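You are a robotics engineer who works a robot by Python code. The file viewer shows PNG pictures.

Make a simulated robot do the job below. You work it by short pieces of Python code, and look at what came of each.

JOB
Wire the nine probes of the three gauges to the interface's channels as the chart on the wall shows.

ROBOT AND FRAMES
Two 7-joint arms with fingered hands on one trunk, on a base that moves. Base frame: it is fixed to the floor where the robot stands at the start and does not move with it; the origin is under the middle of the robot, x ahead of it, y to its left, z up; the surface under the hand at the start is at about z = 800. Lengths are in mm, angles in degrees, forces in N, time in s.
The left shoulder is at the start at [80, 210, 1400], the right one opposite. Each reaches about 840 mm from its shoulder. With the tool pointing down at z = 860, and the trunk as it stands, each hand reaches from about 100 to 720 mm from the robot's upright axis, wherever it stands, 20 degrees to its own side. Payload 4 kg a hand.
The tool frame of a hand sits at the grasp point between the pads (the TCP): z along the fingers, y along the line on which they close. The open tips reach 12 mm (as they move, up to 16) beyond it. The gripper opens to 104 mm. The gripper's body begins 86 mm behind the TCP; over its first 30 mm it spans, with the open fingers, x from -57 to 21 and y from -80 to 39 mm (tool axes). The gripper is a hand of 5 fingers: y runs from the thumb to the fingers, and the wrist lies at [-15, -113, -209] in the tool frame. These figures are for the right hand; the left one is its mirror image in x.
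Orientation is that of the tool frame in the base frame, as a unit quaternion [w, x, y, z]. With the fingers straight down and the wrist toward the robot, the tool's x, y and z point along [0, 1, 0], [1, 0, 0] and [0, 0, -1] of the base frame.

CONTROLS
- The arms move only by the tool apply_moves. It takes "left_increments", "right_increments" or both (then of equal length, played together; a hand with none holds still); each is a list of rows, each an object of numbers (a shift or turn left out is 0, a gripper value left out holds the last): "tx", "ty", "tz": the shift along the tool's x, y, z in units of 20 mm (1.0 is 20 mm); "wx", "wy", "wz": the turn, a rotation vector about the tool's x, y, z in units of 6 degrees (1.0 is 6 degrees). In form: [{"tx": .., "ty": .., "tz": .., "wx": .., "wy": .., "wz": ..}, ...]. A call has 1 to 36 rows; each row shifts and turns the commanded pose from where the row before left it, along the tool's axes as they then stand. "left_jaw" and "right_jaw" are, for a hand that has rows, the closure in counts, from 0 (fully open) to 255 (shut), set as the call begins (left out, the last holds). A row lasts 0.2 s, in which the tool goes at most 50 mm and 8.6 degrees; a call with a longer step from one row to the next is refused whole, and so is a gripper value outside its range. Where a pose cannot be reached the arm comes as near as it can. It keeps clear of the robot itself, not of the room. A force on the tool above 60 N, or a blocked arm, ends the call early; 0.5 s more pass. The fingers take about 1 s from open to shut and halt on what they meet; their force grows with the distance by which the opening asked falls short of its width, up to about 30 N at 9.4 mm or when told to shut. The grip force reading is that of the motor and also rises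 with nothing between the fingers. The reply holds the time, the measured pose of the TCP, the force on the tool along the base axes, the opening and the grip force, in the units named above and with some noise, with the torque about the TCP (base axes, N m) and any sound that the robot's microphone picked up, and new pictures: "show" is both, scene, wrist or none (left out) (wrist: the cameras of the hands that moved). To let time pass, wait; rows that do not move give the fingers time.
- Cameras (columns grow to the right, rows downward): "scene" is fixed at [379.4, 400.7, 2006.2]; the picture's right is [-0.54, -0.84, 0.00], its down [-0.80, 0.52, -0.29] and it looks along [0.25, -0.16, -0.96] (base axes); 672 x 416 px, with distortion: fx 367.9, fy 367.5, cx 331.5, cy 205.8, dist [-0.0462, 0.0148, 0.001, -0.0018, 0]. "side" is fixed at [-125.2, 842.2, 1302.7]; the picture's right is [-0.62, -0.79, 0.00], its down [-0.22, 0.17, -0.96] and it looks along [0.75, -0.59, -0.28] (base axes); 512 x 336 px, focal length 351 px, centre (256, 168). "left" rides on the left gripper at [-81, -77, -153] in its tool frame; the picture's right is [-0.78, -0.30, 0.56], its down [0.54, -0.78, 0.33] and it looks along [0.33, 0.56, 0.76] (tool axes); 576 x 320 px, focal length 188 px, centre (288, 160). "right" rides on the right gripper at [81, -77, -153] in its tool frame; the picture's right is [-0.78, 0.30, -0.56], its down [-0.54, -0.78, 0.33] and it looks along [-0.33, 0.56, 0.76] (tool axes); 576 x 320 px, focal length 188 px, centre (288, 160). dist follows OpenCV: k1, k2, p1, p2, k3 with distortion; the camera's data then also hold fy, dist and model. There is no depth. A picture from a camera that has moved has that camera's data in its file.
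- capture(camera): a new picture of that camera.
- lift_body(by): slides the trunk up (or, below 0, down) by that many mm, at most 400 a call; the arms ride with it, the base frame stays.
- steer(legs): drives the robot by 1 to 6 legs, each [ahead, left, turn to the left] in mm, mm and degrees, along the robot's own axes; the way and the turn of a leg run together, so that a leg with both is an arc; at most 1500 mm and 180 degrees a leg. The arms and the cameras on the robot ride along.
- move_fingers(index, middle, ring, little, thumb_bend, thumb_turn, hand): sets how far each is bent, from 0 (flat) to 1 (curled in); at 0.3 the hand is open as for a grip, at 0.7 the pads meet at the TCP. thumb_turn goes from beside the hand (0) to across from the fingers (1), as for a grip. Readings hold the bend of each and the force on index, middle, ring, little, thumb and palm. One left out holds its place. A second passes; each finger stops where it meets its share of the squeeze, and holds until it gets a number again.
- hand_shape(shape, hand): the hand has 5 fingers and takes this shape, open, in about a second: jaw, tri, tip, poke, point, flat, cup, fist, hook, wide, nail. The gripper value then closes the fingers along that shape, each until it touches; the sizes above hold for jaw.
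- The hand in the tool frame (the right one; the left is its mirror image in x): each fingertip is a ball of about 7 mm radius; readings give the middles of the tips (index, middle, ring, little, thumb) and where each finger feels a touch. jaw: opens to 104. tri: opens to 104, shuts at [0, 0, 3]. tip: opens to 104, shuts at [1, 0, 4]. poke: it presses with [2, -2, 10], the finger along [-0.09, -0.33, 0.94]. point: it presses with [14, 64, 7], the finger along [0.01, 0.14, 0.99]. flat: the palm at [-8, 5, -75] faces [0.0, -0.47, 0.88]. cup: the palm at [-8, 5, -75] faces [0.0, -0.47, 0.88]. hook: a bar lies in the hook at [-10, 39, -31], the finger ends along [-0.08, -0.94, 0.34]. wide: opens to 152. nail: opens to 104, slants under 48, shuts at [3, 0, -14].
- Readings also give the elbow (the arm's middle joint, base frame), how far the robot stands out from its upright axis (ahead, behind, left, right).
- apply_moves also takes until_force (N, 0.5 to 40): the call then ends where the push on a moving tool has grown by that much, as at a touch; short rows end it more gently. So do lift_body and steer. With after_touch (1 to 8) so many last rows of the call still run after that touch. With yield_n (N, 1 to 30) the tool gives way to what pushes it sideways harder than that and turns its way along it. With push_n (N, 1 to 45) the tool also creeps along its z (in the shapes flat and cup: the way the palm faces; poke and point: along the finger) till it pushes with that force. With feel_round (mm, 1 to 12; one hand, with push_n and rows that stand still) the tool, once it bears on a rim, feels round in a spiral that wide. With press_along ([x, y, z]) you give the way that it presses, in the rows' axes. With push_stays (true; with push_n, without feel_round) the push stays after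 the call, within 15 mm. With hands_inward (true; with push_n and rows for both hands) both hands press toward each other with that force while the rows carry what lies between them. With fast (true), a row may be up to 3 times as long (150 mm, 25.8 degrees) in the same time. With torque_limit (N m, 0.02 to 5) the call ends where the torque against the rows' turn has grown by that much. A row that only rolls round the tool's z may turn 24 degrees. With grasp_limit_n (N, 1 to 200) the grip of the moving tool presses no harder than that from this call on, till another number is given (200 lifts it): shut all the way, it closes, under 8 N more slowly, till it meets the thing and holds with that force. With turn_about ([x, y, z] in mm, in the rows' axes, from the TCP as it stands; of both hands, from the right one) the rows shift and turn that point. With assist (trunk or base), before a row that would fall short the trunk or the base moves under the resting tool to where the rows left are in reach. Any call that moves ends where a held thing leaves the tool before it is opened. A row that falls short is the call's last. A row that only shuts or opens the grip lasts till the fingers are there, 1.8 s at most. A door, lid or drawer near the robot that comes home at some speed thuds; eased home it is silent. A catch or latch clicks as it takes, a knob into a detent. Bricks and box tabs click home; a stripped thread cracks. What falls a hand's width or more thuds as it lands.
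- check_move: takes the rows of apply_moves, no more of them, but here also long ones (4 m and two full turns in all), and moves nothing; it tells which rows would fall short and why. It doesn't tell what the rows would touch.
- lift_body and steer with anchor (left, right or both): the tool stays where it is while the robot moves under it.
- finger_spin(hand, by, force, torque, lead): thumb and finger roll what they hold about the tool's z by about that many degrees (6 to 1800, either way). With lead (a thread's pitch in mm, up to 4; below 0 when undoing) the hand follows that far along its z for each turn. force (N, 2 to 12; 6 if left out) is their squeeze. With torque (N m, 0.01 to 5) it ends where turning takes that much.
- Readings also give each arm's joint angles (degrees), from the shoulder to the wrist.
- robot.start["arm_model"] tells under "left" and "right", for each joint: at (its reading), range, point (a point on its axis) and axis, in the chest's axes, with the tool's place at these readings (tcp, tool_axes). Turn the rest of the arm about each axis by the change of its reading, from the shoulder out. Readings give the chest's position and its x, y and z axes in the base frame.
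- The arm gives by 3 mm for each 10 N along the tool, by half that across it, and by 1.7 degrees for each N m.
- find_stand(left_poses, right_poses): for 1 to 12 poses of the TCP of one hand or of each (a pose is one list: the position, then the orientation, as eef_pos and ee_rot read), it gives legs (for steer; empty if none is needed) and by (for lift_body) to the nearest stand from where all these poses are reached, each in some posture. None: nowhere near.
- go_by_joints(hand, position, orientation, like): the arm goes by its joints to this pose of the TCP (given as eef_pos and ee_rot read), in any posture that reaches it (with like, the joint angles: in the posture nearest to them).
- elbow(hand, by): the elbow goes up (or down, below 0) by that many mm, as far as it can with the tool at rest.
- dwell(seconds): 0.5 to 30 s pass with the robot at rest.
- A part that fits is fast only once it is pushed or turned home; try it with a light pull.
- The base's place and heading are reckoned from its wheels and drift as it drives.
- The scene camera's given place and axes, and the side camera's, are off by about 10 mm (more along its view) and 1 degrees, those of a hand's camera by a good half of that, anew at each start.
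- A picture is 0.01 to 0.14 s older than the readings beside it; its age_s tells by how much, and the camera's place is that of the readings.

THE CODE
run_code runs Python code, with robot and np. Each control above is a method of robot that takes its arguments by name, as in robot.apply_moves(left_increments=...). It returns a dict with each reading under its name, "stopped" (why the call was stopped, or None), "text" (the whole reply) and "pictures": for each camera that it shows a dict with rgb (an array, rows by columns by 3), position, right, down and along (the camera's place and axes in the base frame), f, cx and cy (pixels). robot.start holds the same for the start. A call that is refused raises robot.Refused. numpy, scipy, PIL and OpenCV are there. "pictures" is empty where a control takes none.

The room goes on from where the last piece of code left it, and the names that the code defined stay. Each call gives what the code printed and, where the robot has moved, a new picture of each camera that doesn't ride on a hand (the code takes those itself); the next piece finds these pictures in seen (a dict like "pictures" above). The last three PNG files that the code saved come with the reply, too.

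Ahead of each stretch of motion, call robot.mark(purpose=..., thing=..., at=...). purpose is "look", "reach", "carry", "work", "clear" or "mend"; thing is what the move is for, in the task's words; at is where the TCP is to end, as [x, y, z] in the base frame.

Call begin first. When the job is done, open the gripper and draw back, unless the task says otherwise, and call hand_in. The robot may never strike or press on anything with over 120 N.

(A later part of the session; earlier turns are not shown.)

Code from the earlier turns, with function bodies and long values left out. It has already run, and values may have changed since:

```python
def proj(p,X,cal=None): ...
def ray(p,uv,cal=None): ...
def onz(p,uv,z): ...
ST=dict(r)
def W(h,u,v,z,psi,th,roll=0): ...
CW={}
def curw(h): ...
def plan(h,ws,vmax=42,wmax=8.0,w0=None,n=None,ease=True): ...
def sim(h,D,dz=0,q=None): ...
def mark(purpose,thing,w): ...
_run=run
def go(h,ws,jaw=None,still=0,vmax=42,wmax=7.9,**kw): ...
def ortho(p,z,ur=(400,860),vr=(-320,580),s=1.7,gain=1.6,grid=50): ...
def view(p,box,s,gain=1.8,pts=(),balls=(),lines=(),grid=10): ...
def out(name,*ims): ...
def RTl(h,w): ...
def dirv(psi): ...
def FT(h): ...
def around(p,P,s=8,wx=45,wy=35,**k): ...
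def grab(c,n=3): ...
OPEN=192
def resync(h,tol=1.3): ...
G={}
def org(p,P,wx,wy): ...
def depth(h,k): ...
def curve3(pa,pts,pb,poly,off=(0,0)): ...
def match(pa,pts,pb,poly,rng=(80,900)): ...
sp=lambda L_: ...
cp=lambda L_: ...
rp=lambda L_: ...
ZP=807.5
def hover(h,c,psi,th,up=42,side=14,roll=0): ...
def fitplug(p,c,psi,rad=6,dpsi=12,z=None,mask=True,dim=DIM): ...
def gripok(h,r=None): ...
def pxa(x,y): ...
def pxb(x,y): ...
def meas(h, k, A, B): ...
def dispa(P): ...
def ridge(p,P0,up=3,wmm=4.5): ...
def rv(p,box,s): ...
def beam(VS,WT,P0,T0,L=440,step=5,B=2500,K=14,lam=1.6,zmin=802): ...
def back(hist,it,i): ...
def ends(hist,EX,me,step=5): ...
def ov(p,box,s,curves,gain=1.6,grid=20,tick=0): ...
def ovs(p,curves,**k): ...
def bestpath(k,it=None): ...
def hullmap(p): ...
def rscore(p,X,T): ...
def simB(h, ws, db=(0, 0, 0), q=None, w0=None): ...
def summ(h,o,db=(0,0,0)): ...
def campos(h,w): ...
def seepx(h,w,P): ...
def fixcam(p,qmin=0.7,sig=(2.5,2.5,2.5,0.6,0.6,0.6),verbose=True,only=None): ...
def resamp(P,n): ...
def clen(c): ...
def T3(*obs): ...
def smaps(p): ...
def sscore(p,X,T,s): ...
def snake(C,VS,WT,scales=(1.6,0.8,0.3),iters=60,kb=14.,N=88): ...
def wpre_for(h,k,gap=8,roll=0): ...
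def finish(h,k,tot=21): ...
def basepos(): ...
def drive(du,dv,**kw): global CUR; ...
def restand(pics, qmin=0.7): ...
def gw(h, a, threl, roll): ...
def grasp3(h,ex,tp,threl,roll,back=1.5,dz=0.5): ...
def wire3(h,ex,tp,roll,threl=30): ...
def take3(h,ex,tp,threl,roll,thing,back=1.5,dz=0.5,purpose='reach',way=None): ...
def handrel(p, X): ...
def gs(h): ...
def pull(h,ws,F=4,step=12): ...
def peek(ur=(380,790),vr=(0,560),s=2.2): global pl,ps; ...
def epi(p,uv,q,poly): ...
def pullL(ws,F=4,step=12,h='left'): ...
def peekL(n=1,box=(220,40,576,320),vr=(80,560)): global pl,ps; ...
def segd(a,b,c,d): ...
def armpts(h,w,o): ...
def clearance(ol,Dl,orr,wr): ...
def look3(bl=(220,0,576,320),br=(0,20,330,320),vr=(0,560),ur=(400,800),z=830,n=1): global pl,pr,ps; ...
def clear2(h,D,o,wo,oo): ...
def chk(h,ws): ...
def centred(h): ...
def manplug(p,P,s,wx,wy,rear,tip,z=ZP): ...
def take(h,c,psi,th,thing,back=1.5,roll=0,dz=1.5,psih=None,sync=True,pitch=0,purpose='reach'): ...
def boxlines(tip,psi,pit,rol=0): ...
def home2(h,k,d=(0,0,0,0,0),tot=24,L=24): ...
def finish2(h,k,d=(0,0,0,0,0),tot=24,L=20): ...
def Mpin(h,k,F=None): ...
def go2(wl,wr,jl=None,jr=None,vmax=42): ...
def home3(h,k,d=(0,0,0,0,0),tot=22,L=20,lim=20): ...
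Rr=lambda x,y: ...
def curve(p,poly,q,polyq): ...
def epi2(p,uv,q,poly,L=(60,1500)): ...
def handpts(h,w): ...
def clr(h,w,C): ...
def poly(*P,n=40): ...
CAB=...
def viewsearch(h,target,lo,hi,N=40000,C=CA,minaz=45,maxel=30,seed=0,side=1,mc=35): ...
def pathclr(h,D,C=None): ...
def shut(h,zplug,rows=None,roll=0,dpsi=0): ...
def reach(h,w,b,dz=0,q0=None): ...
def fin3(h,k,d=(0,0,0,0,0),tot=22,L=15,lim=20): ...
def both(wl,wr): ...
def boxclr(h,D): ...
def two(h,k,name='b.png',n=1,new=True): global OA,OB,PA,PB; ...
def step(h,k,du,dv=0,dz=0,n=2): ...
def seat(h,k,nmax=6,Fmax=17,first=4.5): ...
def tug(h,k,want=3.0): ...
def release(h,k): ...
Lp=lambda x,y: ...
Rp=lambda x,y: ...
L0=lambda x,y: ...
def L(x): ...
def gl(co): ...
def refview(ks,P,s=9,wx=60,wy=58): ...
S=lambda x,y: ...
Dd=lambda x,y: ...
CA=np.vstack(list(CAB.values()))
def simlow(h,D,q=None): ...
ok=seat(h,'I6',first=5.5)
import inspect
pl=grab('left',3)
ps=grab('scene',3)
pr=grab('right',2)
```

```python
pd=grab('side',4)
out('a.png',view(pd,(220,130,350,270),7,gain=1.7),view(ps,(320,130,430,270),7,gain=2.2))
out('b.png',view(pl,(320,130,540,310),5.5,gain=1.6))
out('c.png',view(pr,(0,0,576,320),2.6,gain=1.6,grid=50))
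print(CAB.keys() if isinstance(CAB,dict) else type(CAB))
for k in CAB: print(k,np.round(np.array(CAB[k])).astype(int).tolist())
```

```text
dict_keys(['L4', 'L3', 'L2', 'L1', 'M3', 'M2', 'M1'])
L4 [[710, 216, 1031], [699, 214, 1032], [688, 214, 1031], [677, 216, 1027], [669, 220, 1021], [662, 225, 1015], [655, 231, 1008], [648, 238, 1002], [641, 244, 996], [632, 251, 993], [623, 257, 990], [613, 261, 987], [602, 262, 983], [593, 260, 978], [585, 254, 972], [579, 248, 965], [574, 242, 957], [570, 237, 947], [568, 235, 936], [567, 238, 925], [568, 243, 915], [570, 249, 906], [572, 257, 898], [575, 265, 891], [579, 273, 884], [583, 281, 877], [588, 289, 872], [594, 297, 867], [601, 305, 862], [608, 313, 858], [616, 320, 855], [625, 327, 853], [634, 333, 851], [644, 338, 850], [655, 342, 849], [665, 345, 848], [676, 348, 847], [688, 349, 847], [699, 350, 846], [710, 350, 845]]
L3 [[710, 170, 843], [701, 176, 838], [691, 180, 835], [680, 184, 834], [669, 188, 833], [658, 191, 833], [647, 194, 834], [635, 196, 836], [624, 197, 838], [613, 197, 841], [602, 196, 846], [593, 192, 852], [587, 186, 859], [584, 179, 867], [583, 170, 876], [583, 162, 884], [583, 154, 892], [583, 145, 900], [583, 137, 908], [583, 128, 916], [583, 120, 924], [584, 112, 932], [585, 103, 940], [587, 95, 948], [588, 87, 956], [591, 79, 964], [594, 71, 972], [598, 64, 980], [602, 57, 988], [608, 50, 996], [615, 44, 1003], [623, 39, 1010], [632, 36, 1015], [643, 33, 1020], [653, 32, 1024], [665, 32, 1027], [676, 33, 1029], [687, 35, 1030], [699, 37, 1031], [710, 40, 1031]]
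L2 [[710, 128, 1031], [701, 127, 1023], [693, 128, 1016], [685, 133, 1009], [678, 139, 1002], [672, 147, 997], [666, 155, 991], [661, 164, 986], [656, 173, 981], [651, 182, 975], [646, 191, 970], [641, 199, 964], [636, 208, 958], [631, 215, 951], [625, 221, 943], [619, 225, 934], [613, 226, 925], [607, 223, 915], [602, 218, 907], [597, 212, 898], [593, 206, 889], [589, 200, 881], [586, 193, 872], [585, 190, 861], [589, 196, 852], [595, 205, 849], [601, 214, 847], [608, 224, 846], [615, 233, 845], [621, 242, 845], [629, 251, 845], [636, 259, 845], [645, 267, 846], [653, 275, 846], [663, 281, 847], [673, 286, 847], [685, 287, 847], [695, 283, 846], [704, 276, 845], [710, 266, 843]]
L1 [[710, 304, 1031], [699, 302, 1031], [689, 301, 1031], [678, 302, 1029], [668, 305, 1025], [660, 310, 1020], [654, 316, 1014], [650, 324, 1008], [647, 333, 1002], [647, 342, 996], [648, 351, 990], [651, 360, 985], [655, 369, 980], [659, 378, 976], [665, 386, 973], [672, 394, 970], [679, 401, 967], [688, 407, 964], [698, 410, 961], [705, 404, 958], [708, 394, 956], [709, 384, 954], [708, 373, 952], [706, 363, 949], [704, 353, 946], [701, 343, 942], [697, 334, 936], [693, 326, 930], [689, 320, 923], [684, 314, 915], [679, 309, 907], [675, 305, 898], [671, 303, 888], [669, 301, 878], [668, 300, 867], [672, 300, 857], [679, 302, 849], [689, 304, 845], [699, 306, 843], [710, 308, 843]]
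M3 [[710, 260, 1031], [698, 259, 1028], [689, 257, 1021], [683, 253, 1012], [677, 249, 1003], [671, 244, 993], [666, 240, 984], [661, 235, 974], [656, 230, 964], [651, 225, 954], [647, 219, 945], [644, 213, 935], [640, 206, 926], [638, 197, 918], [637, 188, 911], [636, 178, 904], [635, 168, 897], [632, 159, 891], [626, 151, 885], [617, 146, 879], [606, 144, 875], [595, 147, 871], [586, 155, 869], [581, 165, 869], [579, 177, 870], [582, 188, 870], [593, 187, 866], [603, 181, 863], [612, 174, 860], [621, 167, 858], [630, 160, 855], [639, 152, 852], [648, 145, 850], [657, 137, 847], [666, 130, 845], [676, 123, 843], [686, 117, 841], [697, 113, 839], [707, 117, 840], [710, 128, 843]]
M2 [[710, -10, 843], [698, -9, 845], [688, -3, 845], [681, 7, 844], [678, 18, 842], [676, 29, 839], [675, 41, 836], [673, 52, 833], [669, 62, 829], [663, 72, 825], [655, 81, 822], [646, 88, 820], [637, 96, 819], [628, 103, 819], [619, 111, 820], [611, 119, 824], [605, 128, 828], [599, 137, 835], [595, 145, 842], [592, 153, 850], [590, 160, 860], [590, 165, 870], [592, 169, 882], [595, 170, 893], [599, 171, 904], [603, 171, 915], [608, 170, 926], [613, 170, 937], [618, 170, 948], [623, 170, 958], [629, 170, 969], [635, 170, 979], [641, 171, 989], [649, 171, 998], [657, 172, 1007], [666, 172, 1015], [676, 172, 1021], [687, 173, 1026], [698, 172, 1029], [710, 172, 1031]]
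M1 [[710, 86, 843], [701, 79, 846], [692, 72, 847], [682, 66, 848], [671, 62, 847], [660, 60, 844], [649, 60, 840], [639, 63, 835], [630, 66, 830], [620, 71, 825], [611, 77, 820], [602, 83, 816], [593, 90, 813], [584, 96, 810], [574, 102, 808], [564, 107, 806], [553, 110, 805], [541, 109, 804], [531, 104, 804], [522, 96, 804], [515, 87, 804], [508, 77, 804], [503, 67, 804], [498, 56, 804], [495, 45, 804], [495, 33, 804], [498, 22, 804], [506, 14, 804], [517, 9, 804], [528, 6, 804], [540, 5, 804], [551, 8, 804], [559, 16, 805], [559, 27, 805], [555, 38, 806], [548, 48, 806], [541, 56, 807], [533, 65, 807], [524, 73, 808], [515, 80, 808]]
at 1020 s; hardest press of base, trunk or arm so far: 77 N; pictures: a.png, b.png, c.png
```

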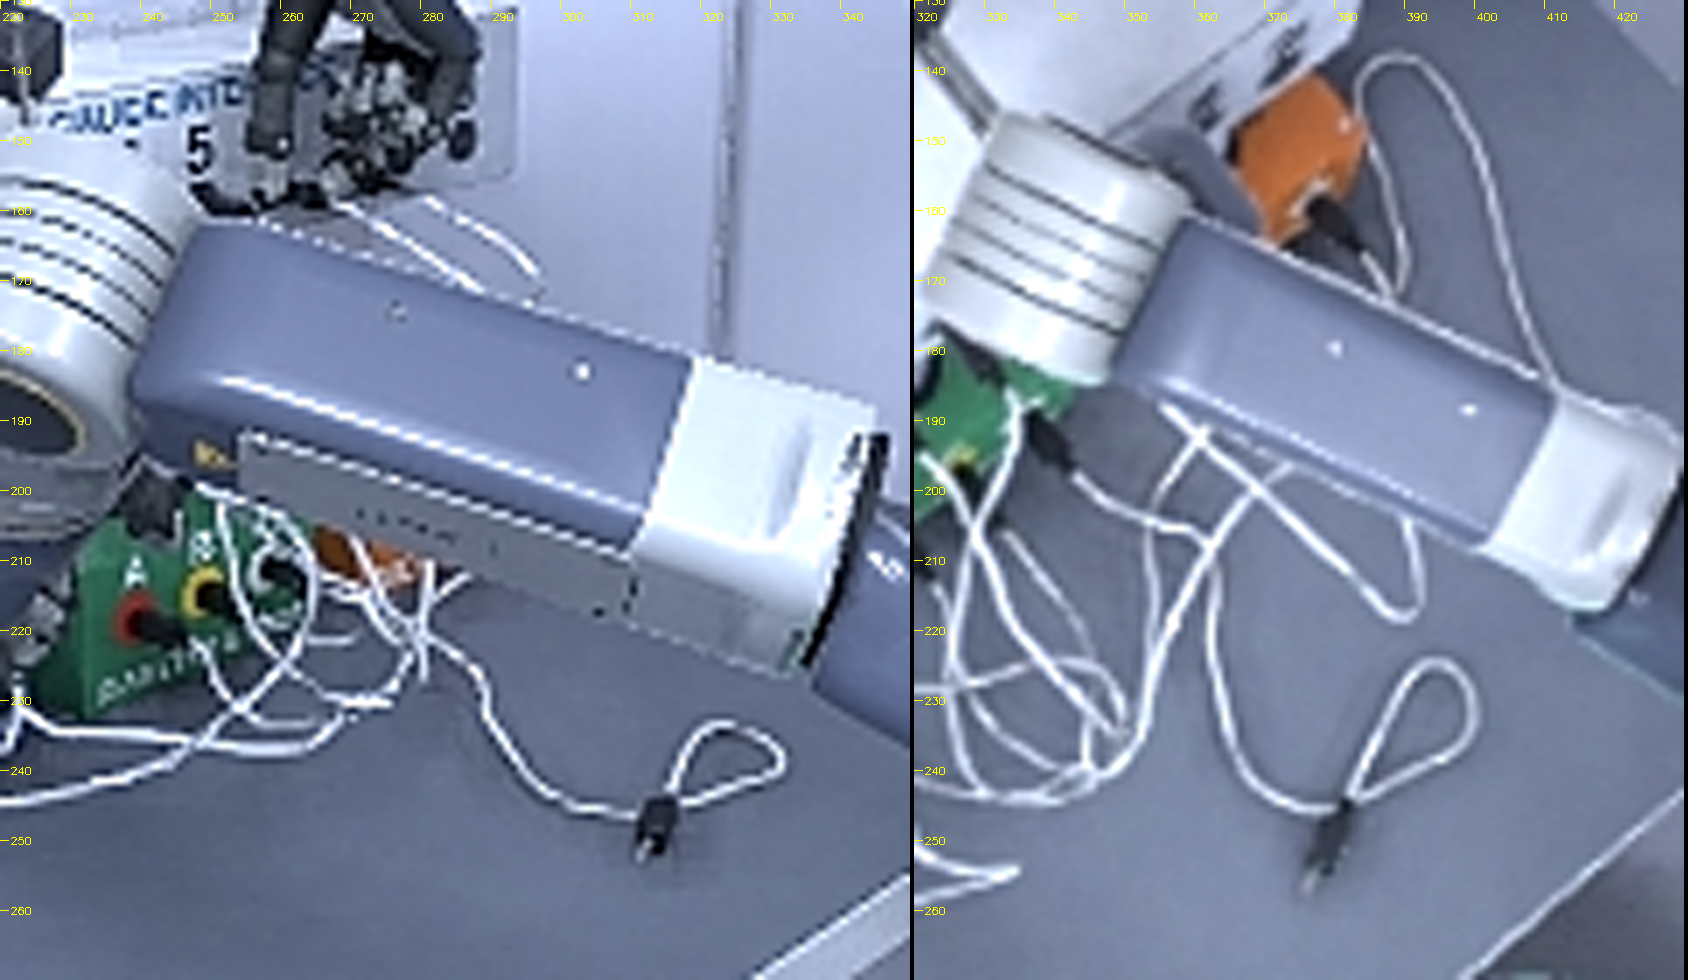

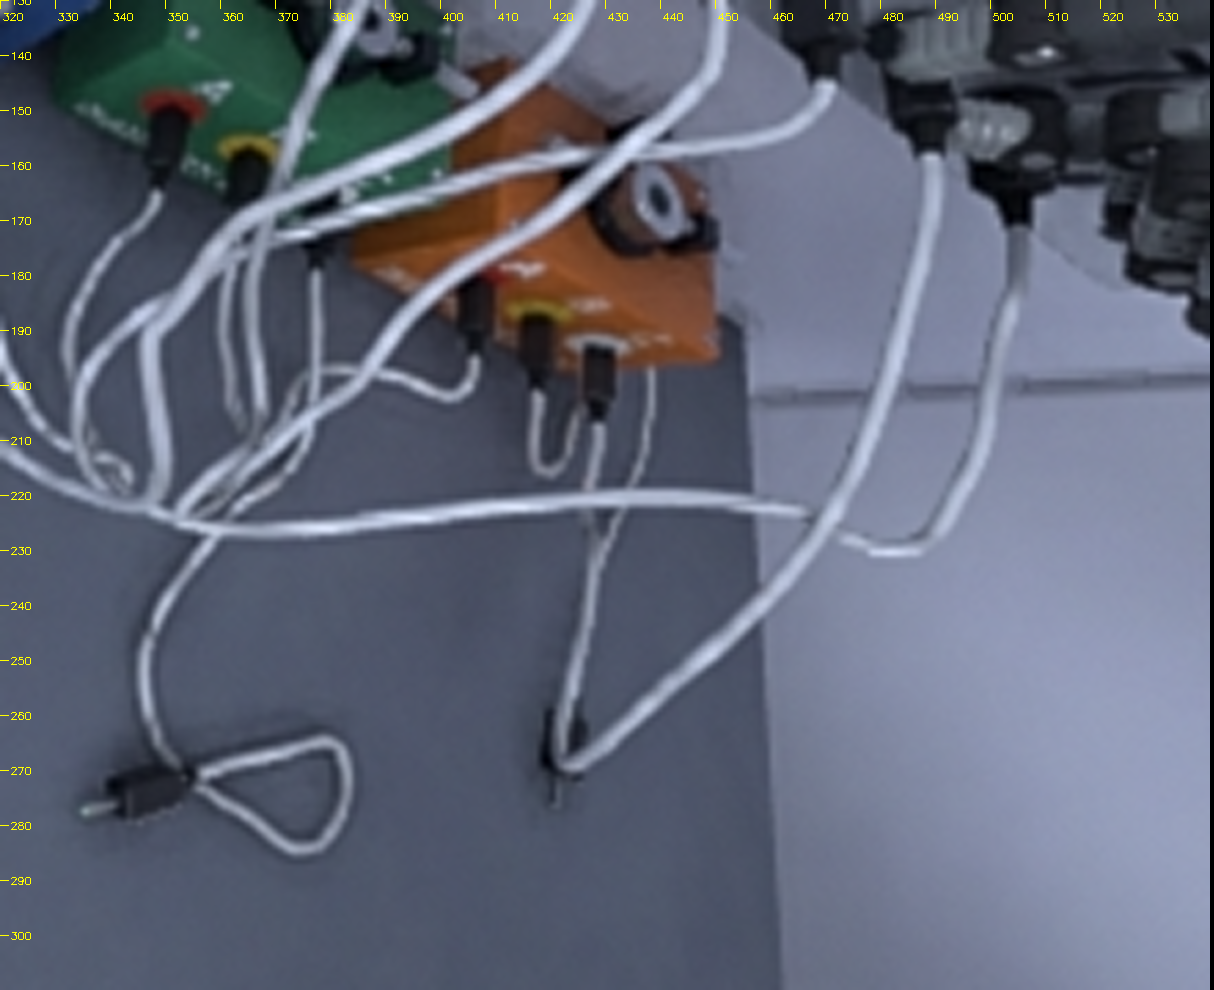

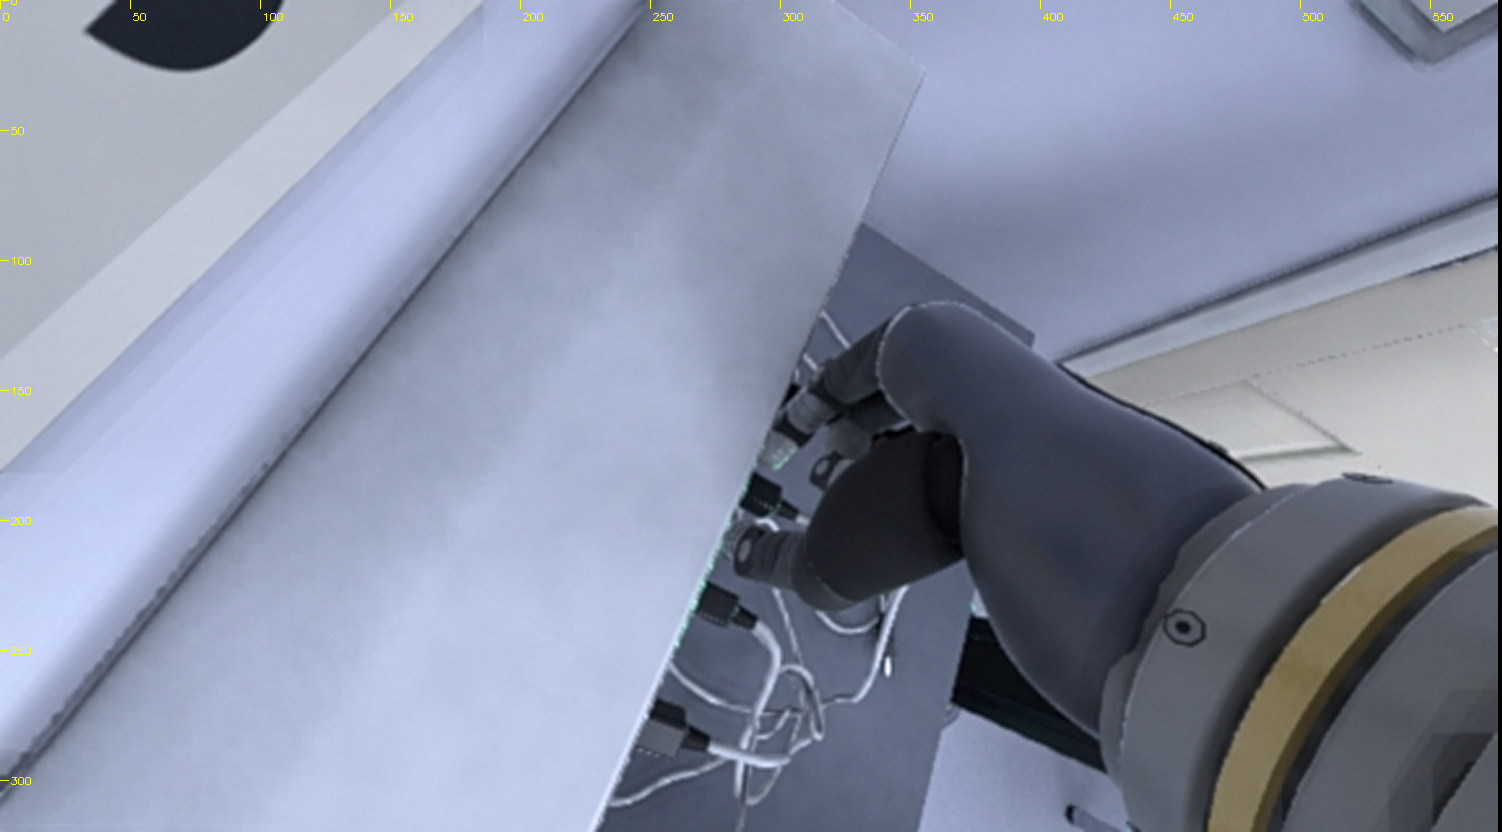

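```python
A=T3((pl,np.array([422.7,269.5])),(ps,np.array([389.2,218.5])))
# R2 upper strand from left cam rays and scene line
def strand(p1,uv1s,p2,poly2):
    o=[]
    for uv in uv1s:
        C,d=ray(p1,np.array(uv,float)); ts=np.arange(100,700,1.0); P=C+np.outer(ts,d/np.linalg.norm(d)); q=proj(p2,P)
        poly=np.array(poly2,float); pp=np.vstack([np.linspace(poly[i],poly[i+1],60) for i in range(len(poly)-1)])
        dd=np.linalg.norm(q[:,None]-pp[None],axis=2).min(1); i=dd.argmin(); o.append(P[i]); print(uv,np.round(P[i]),round(dd[i],1))
    return np.array(o)
up=strand(pl,[(489,165),(485,185),(479,205),(470,225),(456,242),(440,256),(425,268)],ps,[(340,176),(355,188),(362,195),(375,207),(388,218)])
# plug M1B
for nm,(a,b,c) in dict(tip=((335,277.5),(376,256.5),(311.5,252.5)),rear=((354.5,271.3),(382,244),(315.7,243.5))).items():
    print(nm,onz(pl,np.array(a),ZP),onz(ps,np.array(b),ZP),onz(pd,np.array(c),ZP)); T3((pl,np.array(a)),(ps,np.array(b)),(pd,np.array(c)))
print('R1b tip',onz(pl,np.array([420.8,276.3]),ZP))
out('a.png',around(pl,np.array([505,102,807.]),14,30,22,gain=2.2,grid=0),around(pd,np.array([505,102,807.]),18,18,17,gain=2.2,grid=0))
```

```text
[551.7  34.5 911.5] [np.float64(1.0), np.float64(0.5)]
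(489, 165) [ 694.   91. 1032.] 0.1
(485, 185) [ 669.   84. 1023.] 0.1
(479, 205) [ 643.   79. 1012.] 0.1
(470, 225) [618.  72. 997.] 0.1
(456, 242) [595.  63. 975.] 0.1
(440, 256) [574.  50. 947.] 0.2
(425, 268) [553.  38. 917.] 1.1
tip [491.2 126.4 807.5] [496.2 121.  807.5] [491.7 127.1 807.5]
[494.  122.1 804.3] [np.float64(1.8), np.float64(0.9), np.float64(0.4)]
rear [512.   81.2 807.5] [514.9  78.9 807.5] [514.8  76.6 807.5]
[513.3  79.7 808.2] [np.float64(1.0), np.float64(0.5), np.float64(0.4)]
R1b tip [ 545.7 -122.2  807.5]
at 1020 s; hardest press of base, trunk or arm so far: 77 N; pictures: a.png
```

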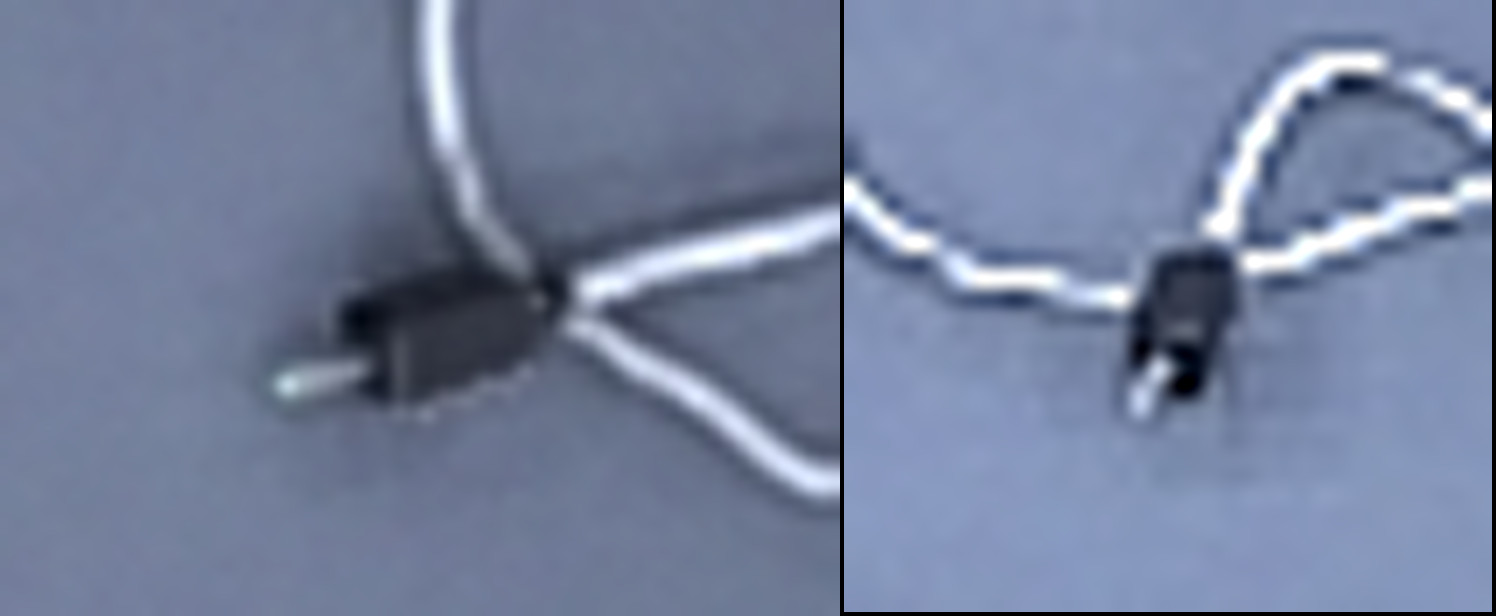

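```python
low=strand(pl,[(428.5,212),(427,230),(425,245),(423,260)],ps,[(385,168),(388,175),(390,190),(391,205),(391.5,214),(390,218)])
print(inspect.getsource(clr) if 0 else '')
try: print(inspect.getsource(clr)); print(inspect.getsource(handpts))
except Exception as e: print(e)
print(type(CA),np.shape(CA))
pts=np.array([[710,-94,843],[660,-70,845],[610,-30,865],[570,10,890],[552,35,912],[574,50,947],[595,63,975],[618,72,997],[643,79,1012],[669,84,1023],[710,84,1031]],float)
CAB['R2']=np.vstack([np.linspace(pts[i],pts[i+1],5)[:-1] for i in range(len(pts)-1)])
CA=np.vstack([np.array(CAB[k]) for k in CAB if k!='M1'])
tipM=np.array([493,124,806.]); rearM=np.array([513.5,79.5,808.5]); d=(tipM-rearM); psiM=np.degrees(np.arctan2(d[1],d[0])); cM=tipM-d/np.linalg.norm(d)*27.5; print(cM,psiM)
for roll in (0,-6,6):
    wg,wh=hover('right',cM,psiM,12,up=44,side=8,roll=roll); print(roll,wg,wh,pathclr('right',[wg,wh]))
```

```text
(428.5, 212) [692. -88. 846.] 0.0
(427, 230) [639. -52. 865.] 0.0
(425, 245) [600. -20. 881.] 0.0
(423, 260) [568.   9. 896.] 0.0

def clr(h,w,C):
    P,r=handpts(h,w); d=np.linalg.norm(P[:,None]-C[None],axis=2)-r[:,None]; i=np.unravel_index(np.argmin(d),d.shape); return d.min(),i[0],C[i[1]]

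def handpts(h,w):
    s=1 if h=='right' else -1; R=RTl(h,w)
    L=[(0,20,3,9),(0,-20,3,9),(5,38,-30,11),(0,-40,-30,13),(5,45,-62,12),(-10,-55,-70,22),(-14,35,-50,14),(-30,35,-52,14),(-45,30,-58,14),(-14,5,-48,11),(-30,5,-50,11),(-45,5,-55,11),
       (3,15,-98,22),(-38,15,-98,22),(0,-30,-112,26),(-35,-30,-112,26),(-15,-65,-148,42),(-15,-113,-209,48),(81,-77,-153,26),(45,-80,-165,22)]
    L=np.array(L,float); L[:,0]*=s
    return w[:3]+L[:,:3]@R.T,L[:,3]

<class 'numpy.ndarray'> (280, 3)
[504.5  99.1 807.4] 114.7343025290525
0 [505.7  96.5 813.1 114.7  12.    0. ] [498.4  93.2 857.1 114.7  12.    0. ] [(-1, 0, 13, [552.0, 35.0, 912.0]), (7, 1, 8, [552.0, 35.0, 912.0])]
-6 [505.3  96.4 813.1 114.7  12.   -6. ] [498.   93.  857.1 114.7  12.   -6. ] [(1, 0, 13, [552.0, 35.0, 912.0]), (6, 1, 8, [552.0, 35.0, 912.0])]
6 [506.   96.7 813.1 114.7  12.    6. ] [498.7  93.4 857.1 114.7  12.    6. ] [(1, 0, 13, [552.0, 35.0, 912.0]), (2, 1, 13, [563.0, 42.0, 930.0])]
at 1020 s; hardest press of base, trunk or arm so far: 77 N; pictures: none, as the robot has not moved
```

```python
pts=np.array([[710,-94,843],[692,-88,846],[639,-52,865],[600,-20,881],[568,9,896],[552,35,912],[574,50,947],[595,63,975],[618,72,997],[643,79,1012],[669,84,1023],[710,84,1031]],float)
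CAB['R2']=np.vstack([np.linspace(pts[i],pts[i+1],7)[:-1] for i in range(len(pts)-1)])
CA=np.vstack([np.array(CAB[k]) for k in CAB if k!='M1'])
for th in (8,12):
  for roll in (-18,-14,-10,0,10,14):
    wg,wh=hover('right',cM,psiM,th,up=44,side=10,roll=roll); R=RTl('right',wg); print(th,roll,'wrist',np.round(wg[:3]+R@np.array([-15,-113,-209.])),pathclr('right',[wg,wh]))
```

```text
8 -18 wrist [368. -15. 973.] [(18, 0, 13, [552.0, 35.0, 912.0]), (13, 1, 8, [552.0, 35.0, 912.0])]
8 -14 wrist [379. -10. 985.] [(13, 0, 13, [552.0, 35.0, 912.0]), (11, 1, 8, [552.0, 35.0, 912.0])]
8 -10 wrist [390.  -5. 995.] [(9, 0, 13, [552.0, 35.0, 912.0]), (10, 1, 8, [552.0, 35.0, 912.0])]
8 0 wrist [ 421.   10. 1018.] [(3, 0, 13, [552.0, 35.0, 912.0]), (9, 1, 8, [552.0, 35.0, 912.0])]
8 10 wrist [ 456.   25. 1034.] [(9, 0, 13, [552.0, 35.0, 912.0]), (5, 1, 13, [567.0, 45.0, 935.0])]
8 14 wrist [ 470.   32. 1039.] [(8, 0, 15, [552.0, 35.0, 912.0]), (1, 1, 13, [570.0, 48.0, 941.0])]
12 -18 wrist [375. -28. 969.] [(15, 0, 13, [552.0, 35.0, 912.0]), (10, 1, 8, [552.0, 35.0, 912.0])]
12 -14 wrist [385. -23. 981.] [(9, 0, 13, [552.0, 35.0, 912.0]), (8, 1, 8, [552.0, 35.0, 912.0])]
12 -10 wrist [397. -18. 992.] [(5, 0, 13, [552.0, 35.0, 912.0]), (6, 1, 8, [552.0, 35.0, 912.0])]
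12 0 wrist [ 427.   -4. 1014.] [(-1, 0, 13, [552.0, 35.0, 912.0]), (7, 1, 8, [552.0, 35.0, 912.0])]
12 10 wrist [ 461.   12. 1031.] [(5, 0, 13, [552.0, 35.0, 912.0]), (-1, 1, 13, [567.0, 45.0, 935.0])]
12 14 wrist [ 475.   19. 1036.] [(2, 0, 15, [552.0, 35.0, 912.0]), (-5, 1, 13, [567.0, 45.0, 935.0])]
at 1020 s; hardest press of base, trunk or arm so far: 77 N; pictures: none, as the robot has not moved
```

```python
h='right'; resync(h,1.8); w0=CW[h].copy()
wg,wh=hover(h,cM,psiM,11,up=44,side=10,roll=-7)
ws=[w0+[-10,-2,30,0,0,0],W(h,630,85,1082,22,13,10),W(h,530,92,1040,62,14,3),W(h,478,100,945,100,12,-5),wh]
D=plan(h,ws); print(len(D)); print([m[0] for m in pathclr(h,D)]); print(boxclr(h,D))
o=sim(h,D); print(summ(h,o)); o2=simlow(h,D); print(summ(h,o2)); print([np.round(x[2]).astype(int).tolist() for x in o2[::3]])
ol=sim('left',[CW['left']])[0]; print(clear2(h,D,o2,CW['left'],ol))
chk(h,ws);
```

```text
17
[24, 36, 45, 52, 58, 62, 64, 66, 68, 70, 73, 77, 76, 65, 41, 13, 7]
[15, 45, 69, 90, 109, 126, 142, 154, 165, 176, 188, 201, 211, 217, 216, 205, 195]
q[-65, -12, 18, 99, -7, -43, 31] err0 m42/3 elb[192, -237, 1040]
q[-41, -11, -1, 99, -6, -42, 23] err0 m48/6 elb[172, -218, 1039]
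[[411, 22, 1177], [301, 62, 1144], [248, 9, 1084], [250, -99, 1036], [218, -188, 1029], [177, -224, 1039]]
(251, 8, (1, 3), (1, 3))
17 every row is in reach
at 1020 s; hardest press of base, trunk or arm so far: 77 N; pictures: scene, side
```

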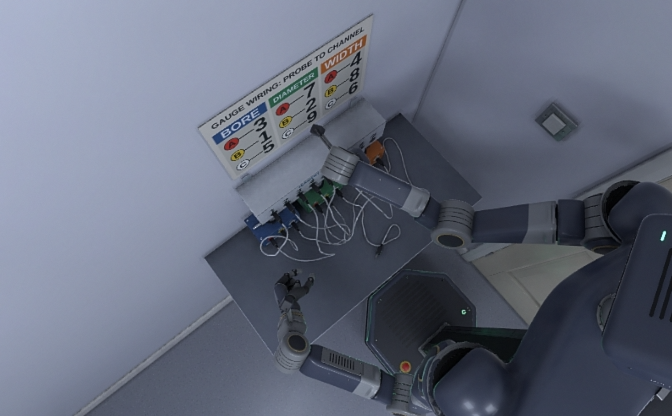

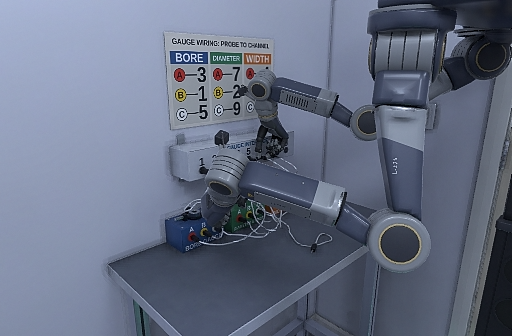

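```python
ws=[w0+[-10,-2,30,0,0,0],W(h,632,82,1078,26,14,11),W(h,535,82,1035,69,16,4),W(h,480,94,945,103,13,-4),wh]
D=plan(h,ws); print([m[0] for m in pathclr(h,D)])
mark('reach',"free plug of DIAMETER C's lead",wg)
go(h,ws,jaw=OPEN,still=1)
p=grab('right',3); P=np.array([cM[0],cM[1],ZP])
out('a.png',around(p,P,12,36,30,gain=2.2,grid=0,lines=boxlines(cM+dirv(psiM)*27.5,psiM,0)),around(p,P,12,36,30,gain=2.2,grid=0))
out('b.png',view(p,(0,0,576,320),2.6,gain=1.6,grid=50))
```

```text
[24, 34, 41, 46, 52, 55, 56, 56, 57, 59, 63, 69, 70, 62, 38, 12, 7]
right w [493.   91.6 859.  114.3  11.2  -6.7] dcmd [-3.1 -0.6  1.9 -0.4  0.2  0.3] F [-0.1 -0.1  0. ] wid 27.3 gf 0.1 q [-64 -13  17 100  -7 -43  32] elb [ 187 -239 1042] cz 1328.5
at 1024 s; hardest press of base, trunk or arm so far: 77 N; pictures: scene, side, a.png, b.png
```

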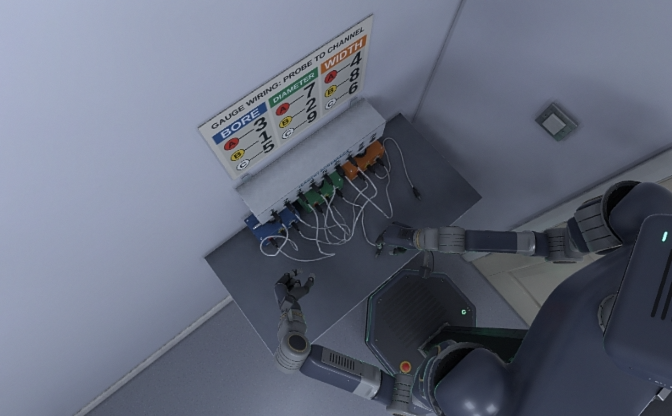

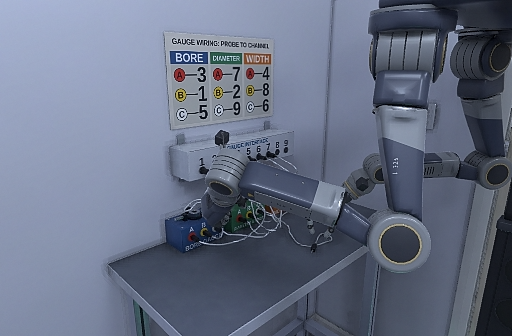

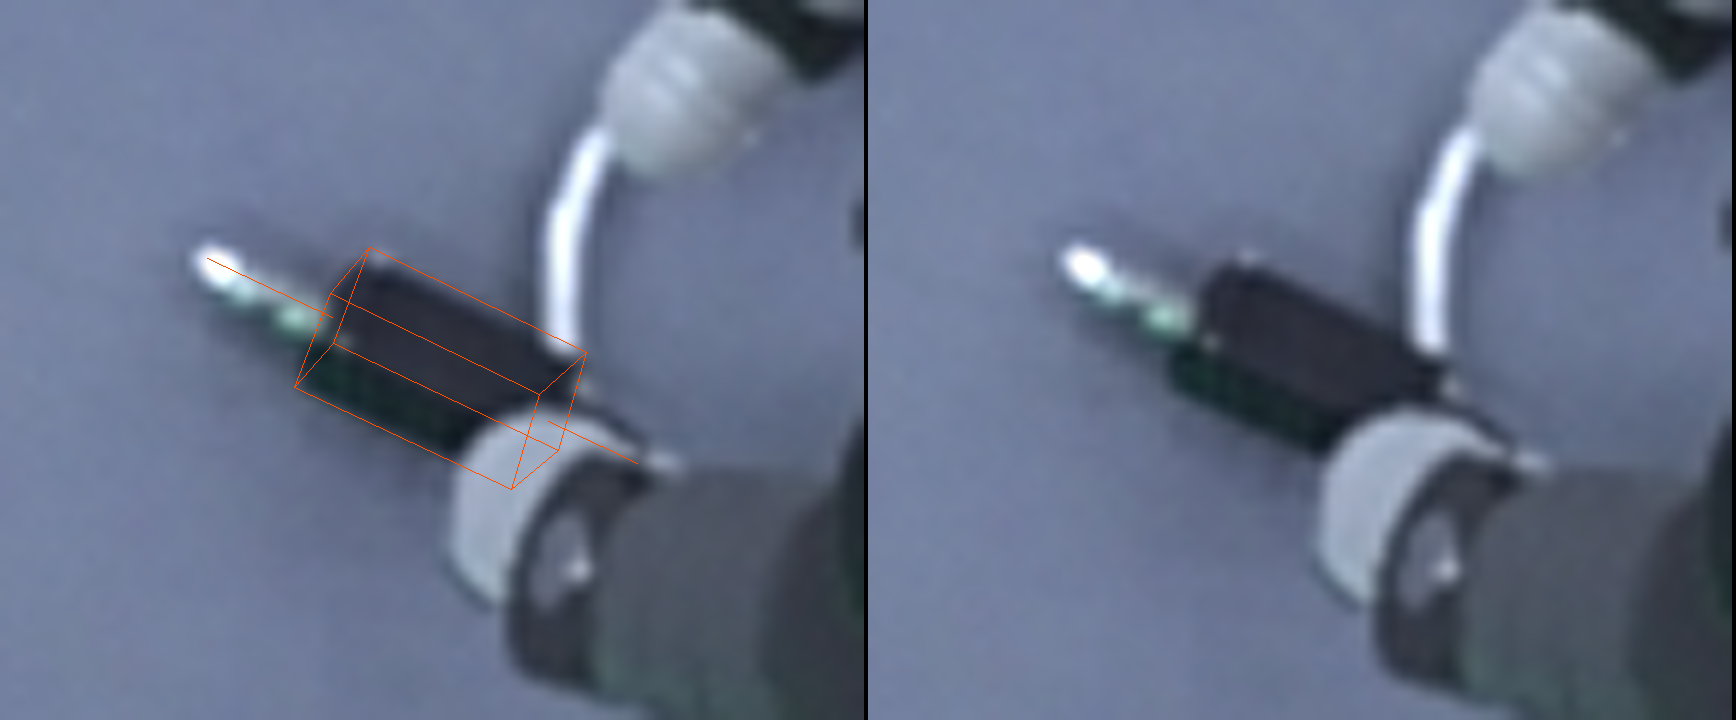

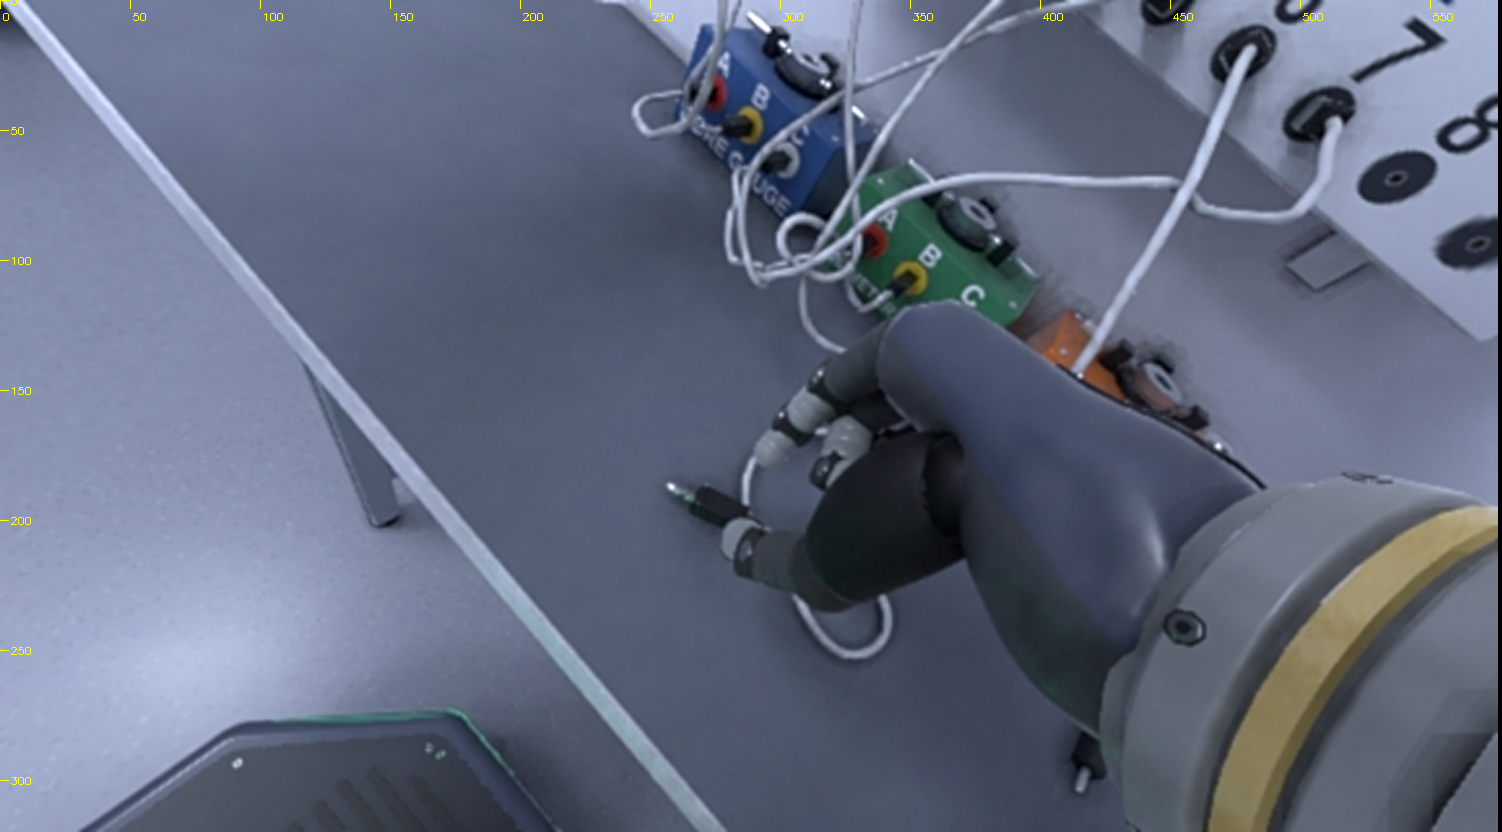

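```python
o_=org(p,P,36,30)
c,psi=manplug(p,P,12,36,30,(640,460),(205,258))
a=dirv(psi); n=dirv(psi-90)
for uv in [(565,345),(562,260),(575,190),(598,138)]:
    X=onz(p,np.array(uv)/12+o_,803.5); print(np.round(X,1),'along',round((X-c)@a,1),'lat',round((X-c)@n,1))
pl=grab('left',3)
out('a.png',around(pl,P,12,36,30,gain=2.2,grid=0,lines=boxlines(c+dirv(psi)*27.5,psi,0)))
R=RTl(h,wg); print([np.round(wg[:3]+R@np.array(t),1) for t in np.array(ST['right_fingertips'])[[0,1,4]]])
```

```text
manual [504.5  99.4 807.5] 115.5 len 51.9
[520.9  91.7 803.5] along -14.0 lat 11.5
[528.6  98.8 803.5] along -10.9 lat 21.5
[536.9 103.7 803.5] along -10.1 lat 31.0
[544.8 106.4 803.5] along -11.0 lat 39.3
[array([522.8, 106.6, 811.5]), array([504.6,  76.2, 856.8]), array([485.6,  87.6, 807.6])]
at 1024 s; hardest press of base, trunk or arm so far: 77 N; pictures: a.png
```

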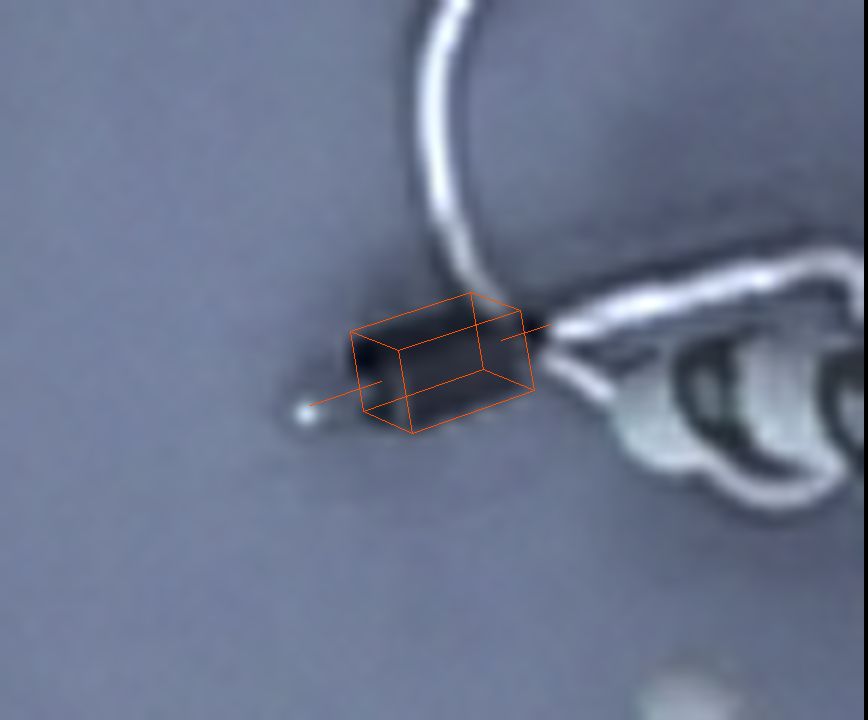

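```python
c2=c+dirv(psi+90)*1.0
take('right',c2,psi,11,"free plug of DIAMETER C's lead",back=2,roll=-4,dz=2.0)
p=grab('right',3); pl=grab('left',2)
out('a.png',around(p,P,12,36,30,gain=2.2,grid=0),around(pl,P,8,54,45,gain=2.0,grid=0))
```

```text
> stopped in row 5 (right hand): the force on the tool changed by as much as was asked; the commanded pose now lies on the row's line, as far along as the tool got
right w [504.4  98.3 812.9 116.   11.1  -3.7] dcmd [0. 0. 0. 0. 0. 0.] F [-0.8 -0.   3.5] wid 24.9 gf 0.0 q [-63  -8  20  89  -2 -39  24] elb [ 196 -217 1034] cz 1328.5
touch at [-0.1  1.9 -0.2  0.5  0.1  0.3] [-0.8 -0.   3.5]
trim [0. 0. 2. 0. 0. 0.]
grip 11.1 [13.8, 0.0, 0.0, 0.0, 13.8, 0.0] [[2.0, 7.8, 2.3], None, None, None, [1.2, -4.8, 3.5]] [0.2 0.6 0.2]
{'th': 11.066974956240944, 'dz': 6.017664249315317, 'roll': -4, 'dpsi': 0.0} [504.9  98.5 813.5]
pinch middle [1.6 1.5 2.9]
at 1028 s; hardest press of base, trunk or arm so far: 77 N; pictures: scene, side, a.png
```

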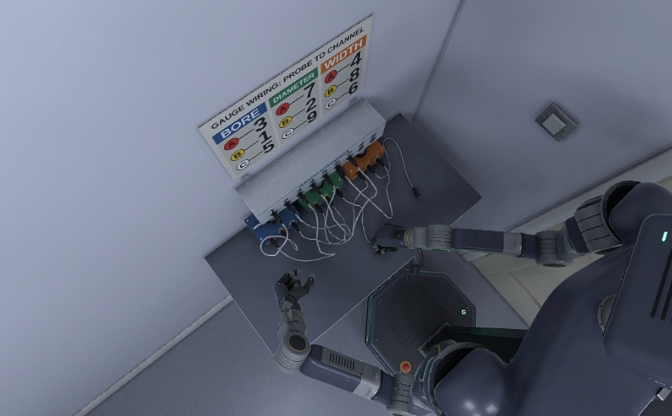

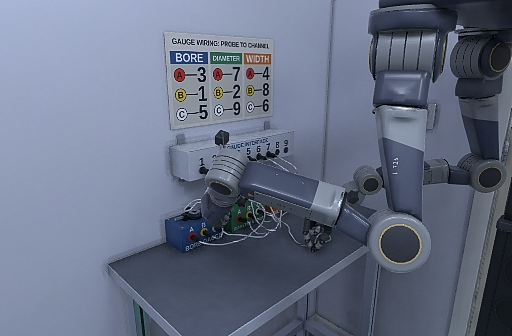

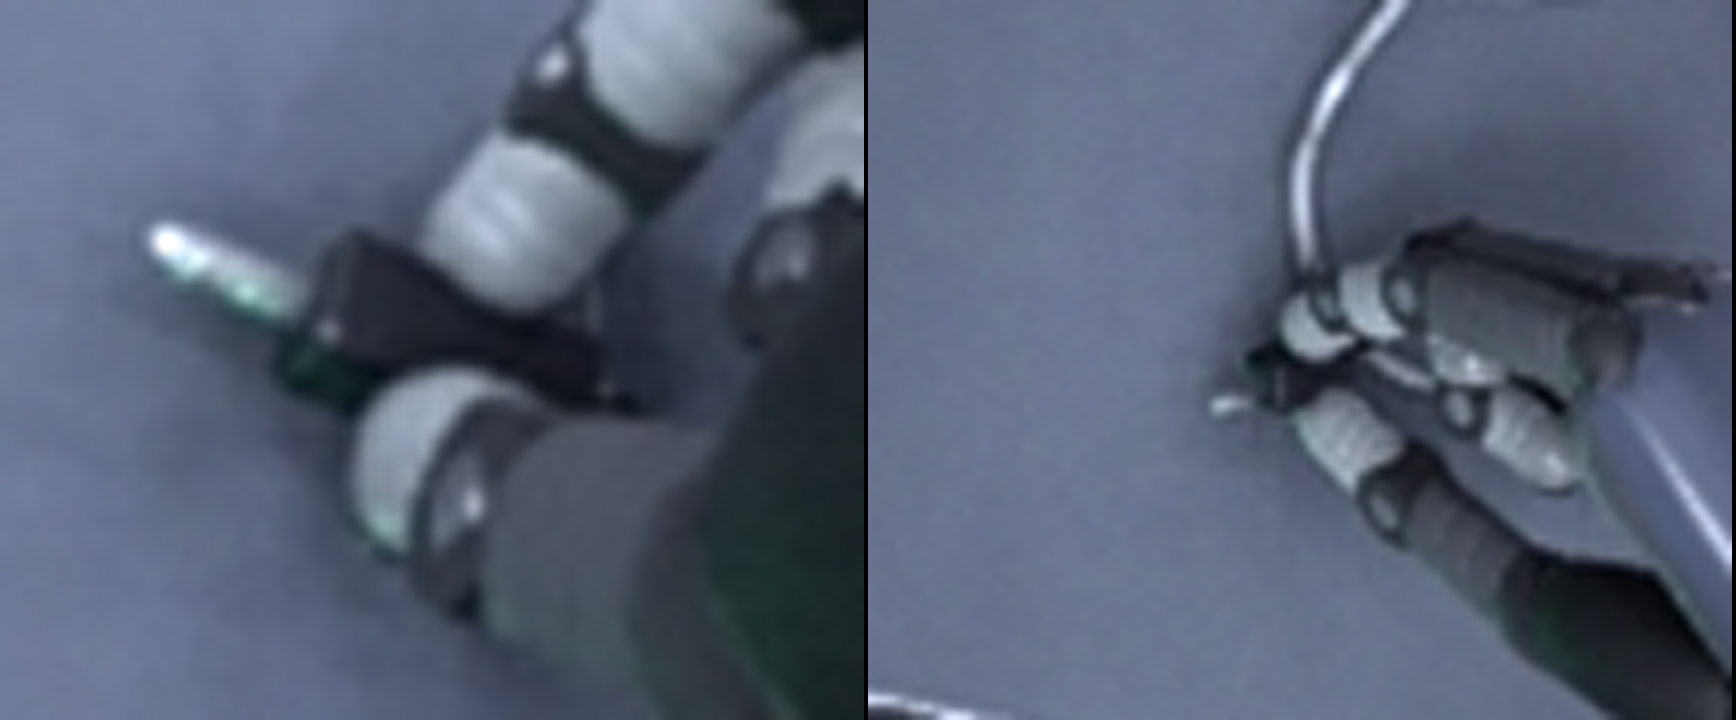

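```python
f=np.array(ST['right_fingertips']); tc=ST['right_touch']; w=curw('right'); R=RTl('right',w); print(w)
for i in (0,4): 
    print(f[i],tc[i],'centre',w[:3]+R@f[i],'touch',w[:3]+R@np.array(tc[i]),'dir',R@(np.array(tc[i])-f[i]))
print(G)
Tt=T3((p,np.array([160,238])/12+org(p,P,36,30)),(pl,np.array([1215-868,406])/8+org(pl,P,54,45)))
```

```text
[504.2  96.  816.  116.   11.1  -3.9]
[ 2.  12.9  3.8] [2.0, 7.8, 2.3] centre [514.8 104.2 813.5] touch [510.3 101.6 814.7] dir [-4.5 -2.5  1.1]
[ 0.6 -9.7  2.1] [1.2, -4.8, 3.5] centre [495.2  92.7 813.4] touch [499.3  95.7 812.5] dir [ 4.1  3.  -0.9]
{'left': {'th': 10.919954437088132, 'dz': 1.595284765368092, 'roll': 0, 'dpsi': 0.0, 'back': 0.5}, 'right': {'th': 11.066974956240944, 'dz': 6.017664249315317, 'roll': -4, 'dpsi': 0.0, 'back': 2}}
[490.1 124.3 808.3] [np.float64(1.1), np.float64(0.6)]
at 1028 s; hardest press of base, trunk or arm so far: 77 N; pictures: none, as the robot has not moved
```

```python
h='right'; wn=CW[h]+np.array([0.6,1.0,-2.8,0,0,1.0]); mark('reach',"free plug of DIAMETER C's lead",wn)
r=_run(h,np.array([CW[h],(CW[h]+wn)/2,wn]),215,check=False)
print(curw(h),FT(h))
shut(h,808.3,None,-3,0.0); G[h]['back']=2; print(centred(h))
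f=np.array(ST['right_fingertips']); w=curw('right'); R=RTl('right',w); print(w,[w[:3]+R@f[i] for i in (0,4)])
p=grab('right',3); pl=grab('left',2)
out('a.png',around(p,P,12,36,30,gain=2.2,grid=0),around(pl,P,8,54,45,gain=2.0,grid=0))
```

```text
right w [505.3  98.9 812.8 116.   10.9  -3.3] dcmd [ 0.5  1.9 -0.4 -0.  -0.2 -0.4] F [-0.5  0.1  1.1] wid 14.9 gf 0.0 q [-63  -8  20  89  -2 -40  24] elb [ 198 -216 1034] cz 1328.5
[505.3  98.9 812.8 116.   10.9  -3.3] [-0.5  0.1  1.1]
grip 11.9 [18.0, 0.0, 0.0, 0.1, 18.1, 0.1] [[0.9, 7.5, 3.2], None, None, None, [-0.6, -5.1, 3.3]] [-0.   0.5  0.6]
{'th': 11.078485131899896, 'dz': 1.778656210067993, 'roll': -3, 'dpsi': 0.0} [506.4  98.2 810.1]
pinch middle [0.2 1.2 3.2]
True
[505.6  96.9 812.7 115.7  11.1  -2.9] [array([515.6, 103.4, 810.6]), array([497.2,  93.2, 810.5])]
at 1031 s; hardest press of base, trunk or arm so far: 77 N; pictures: scene, side, a.png
```

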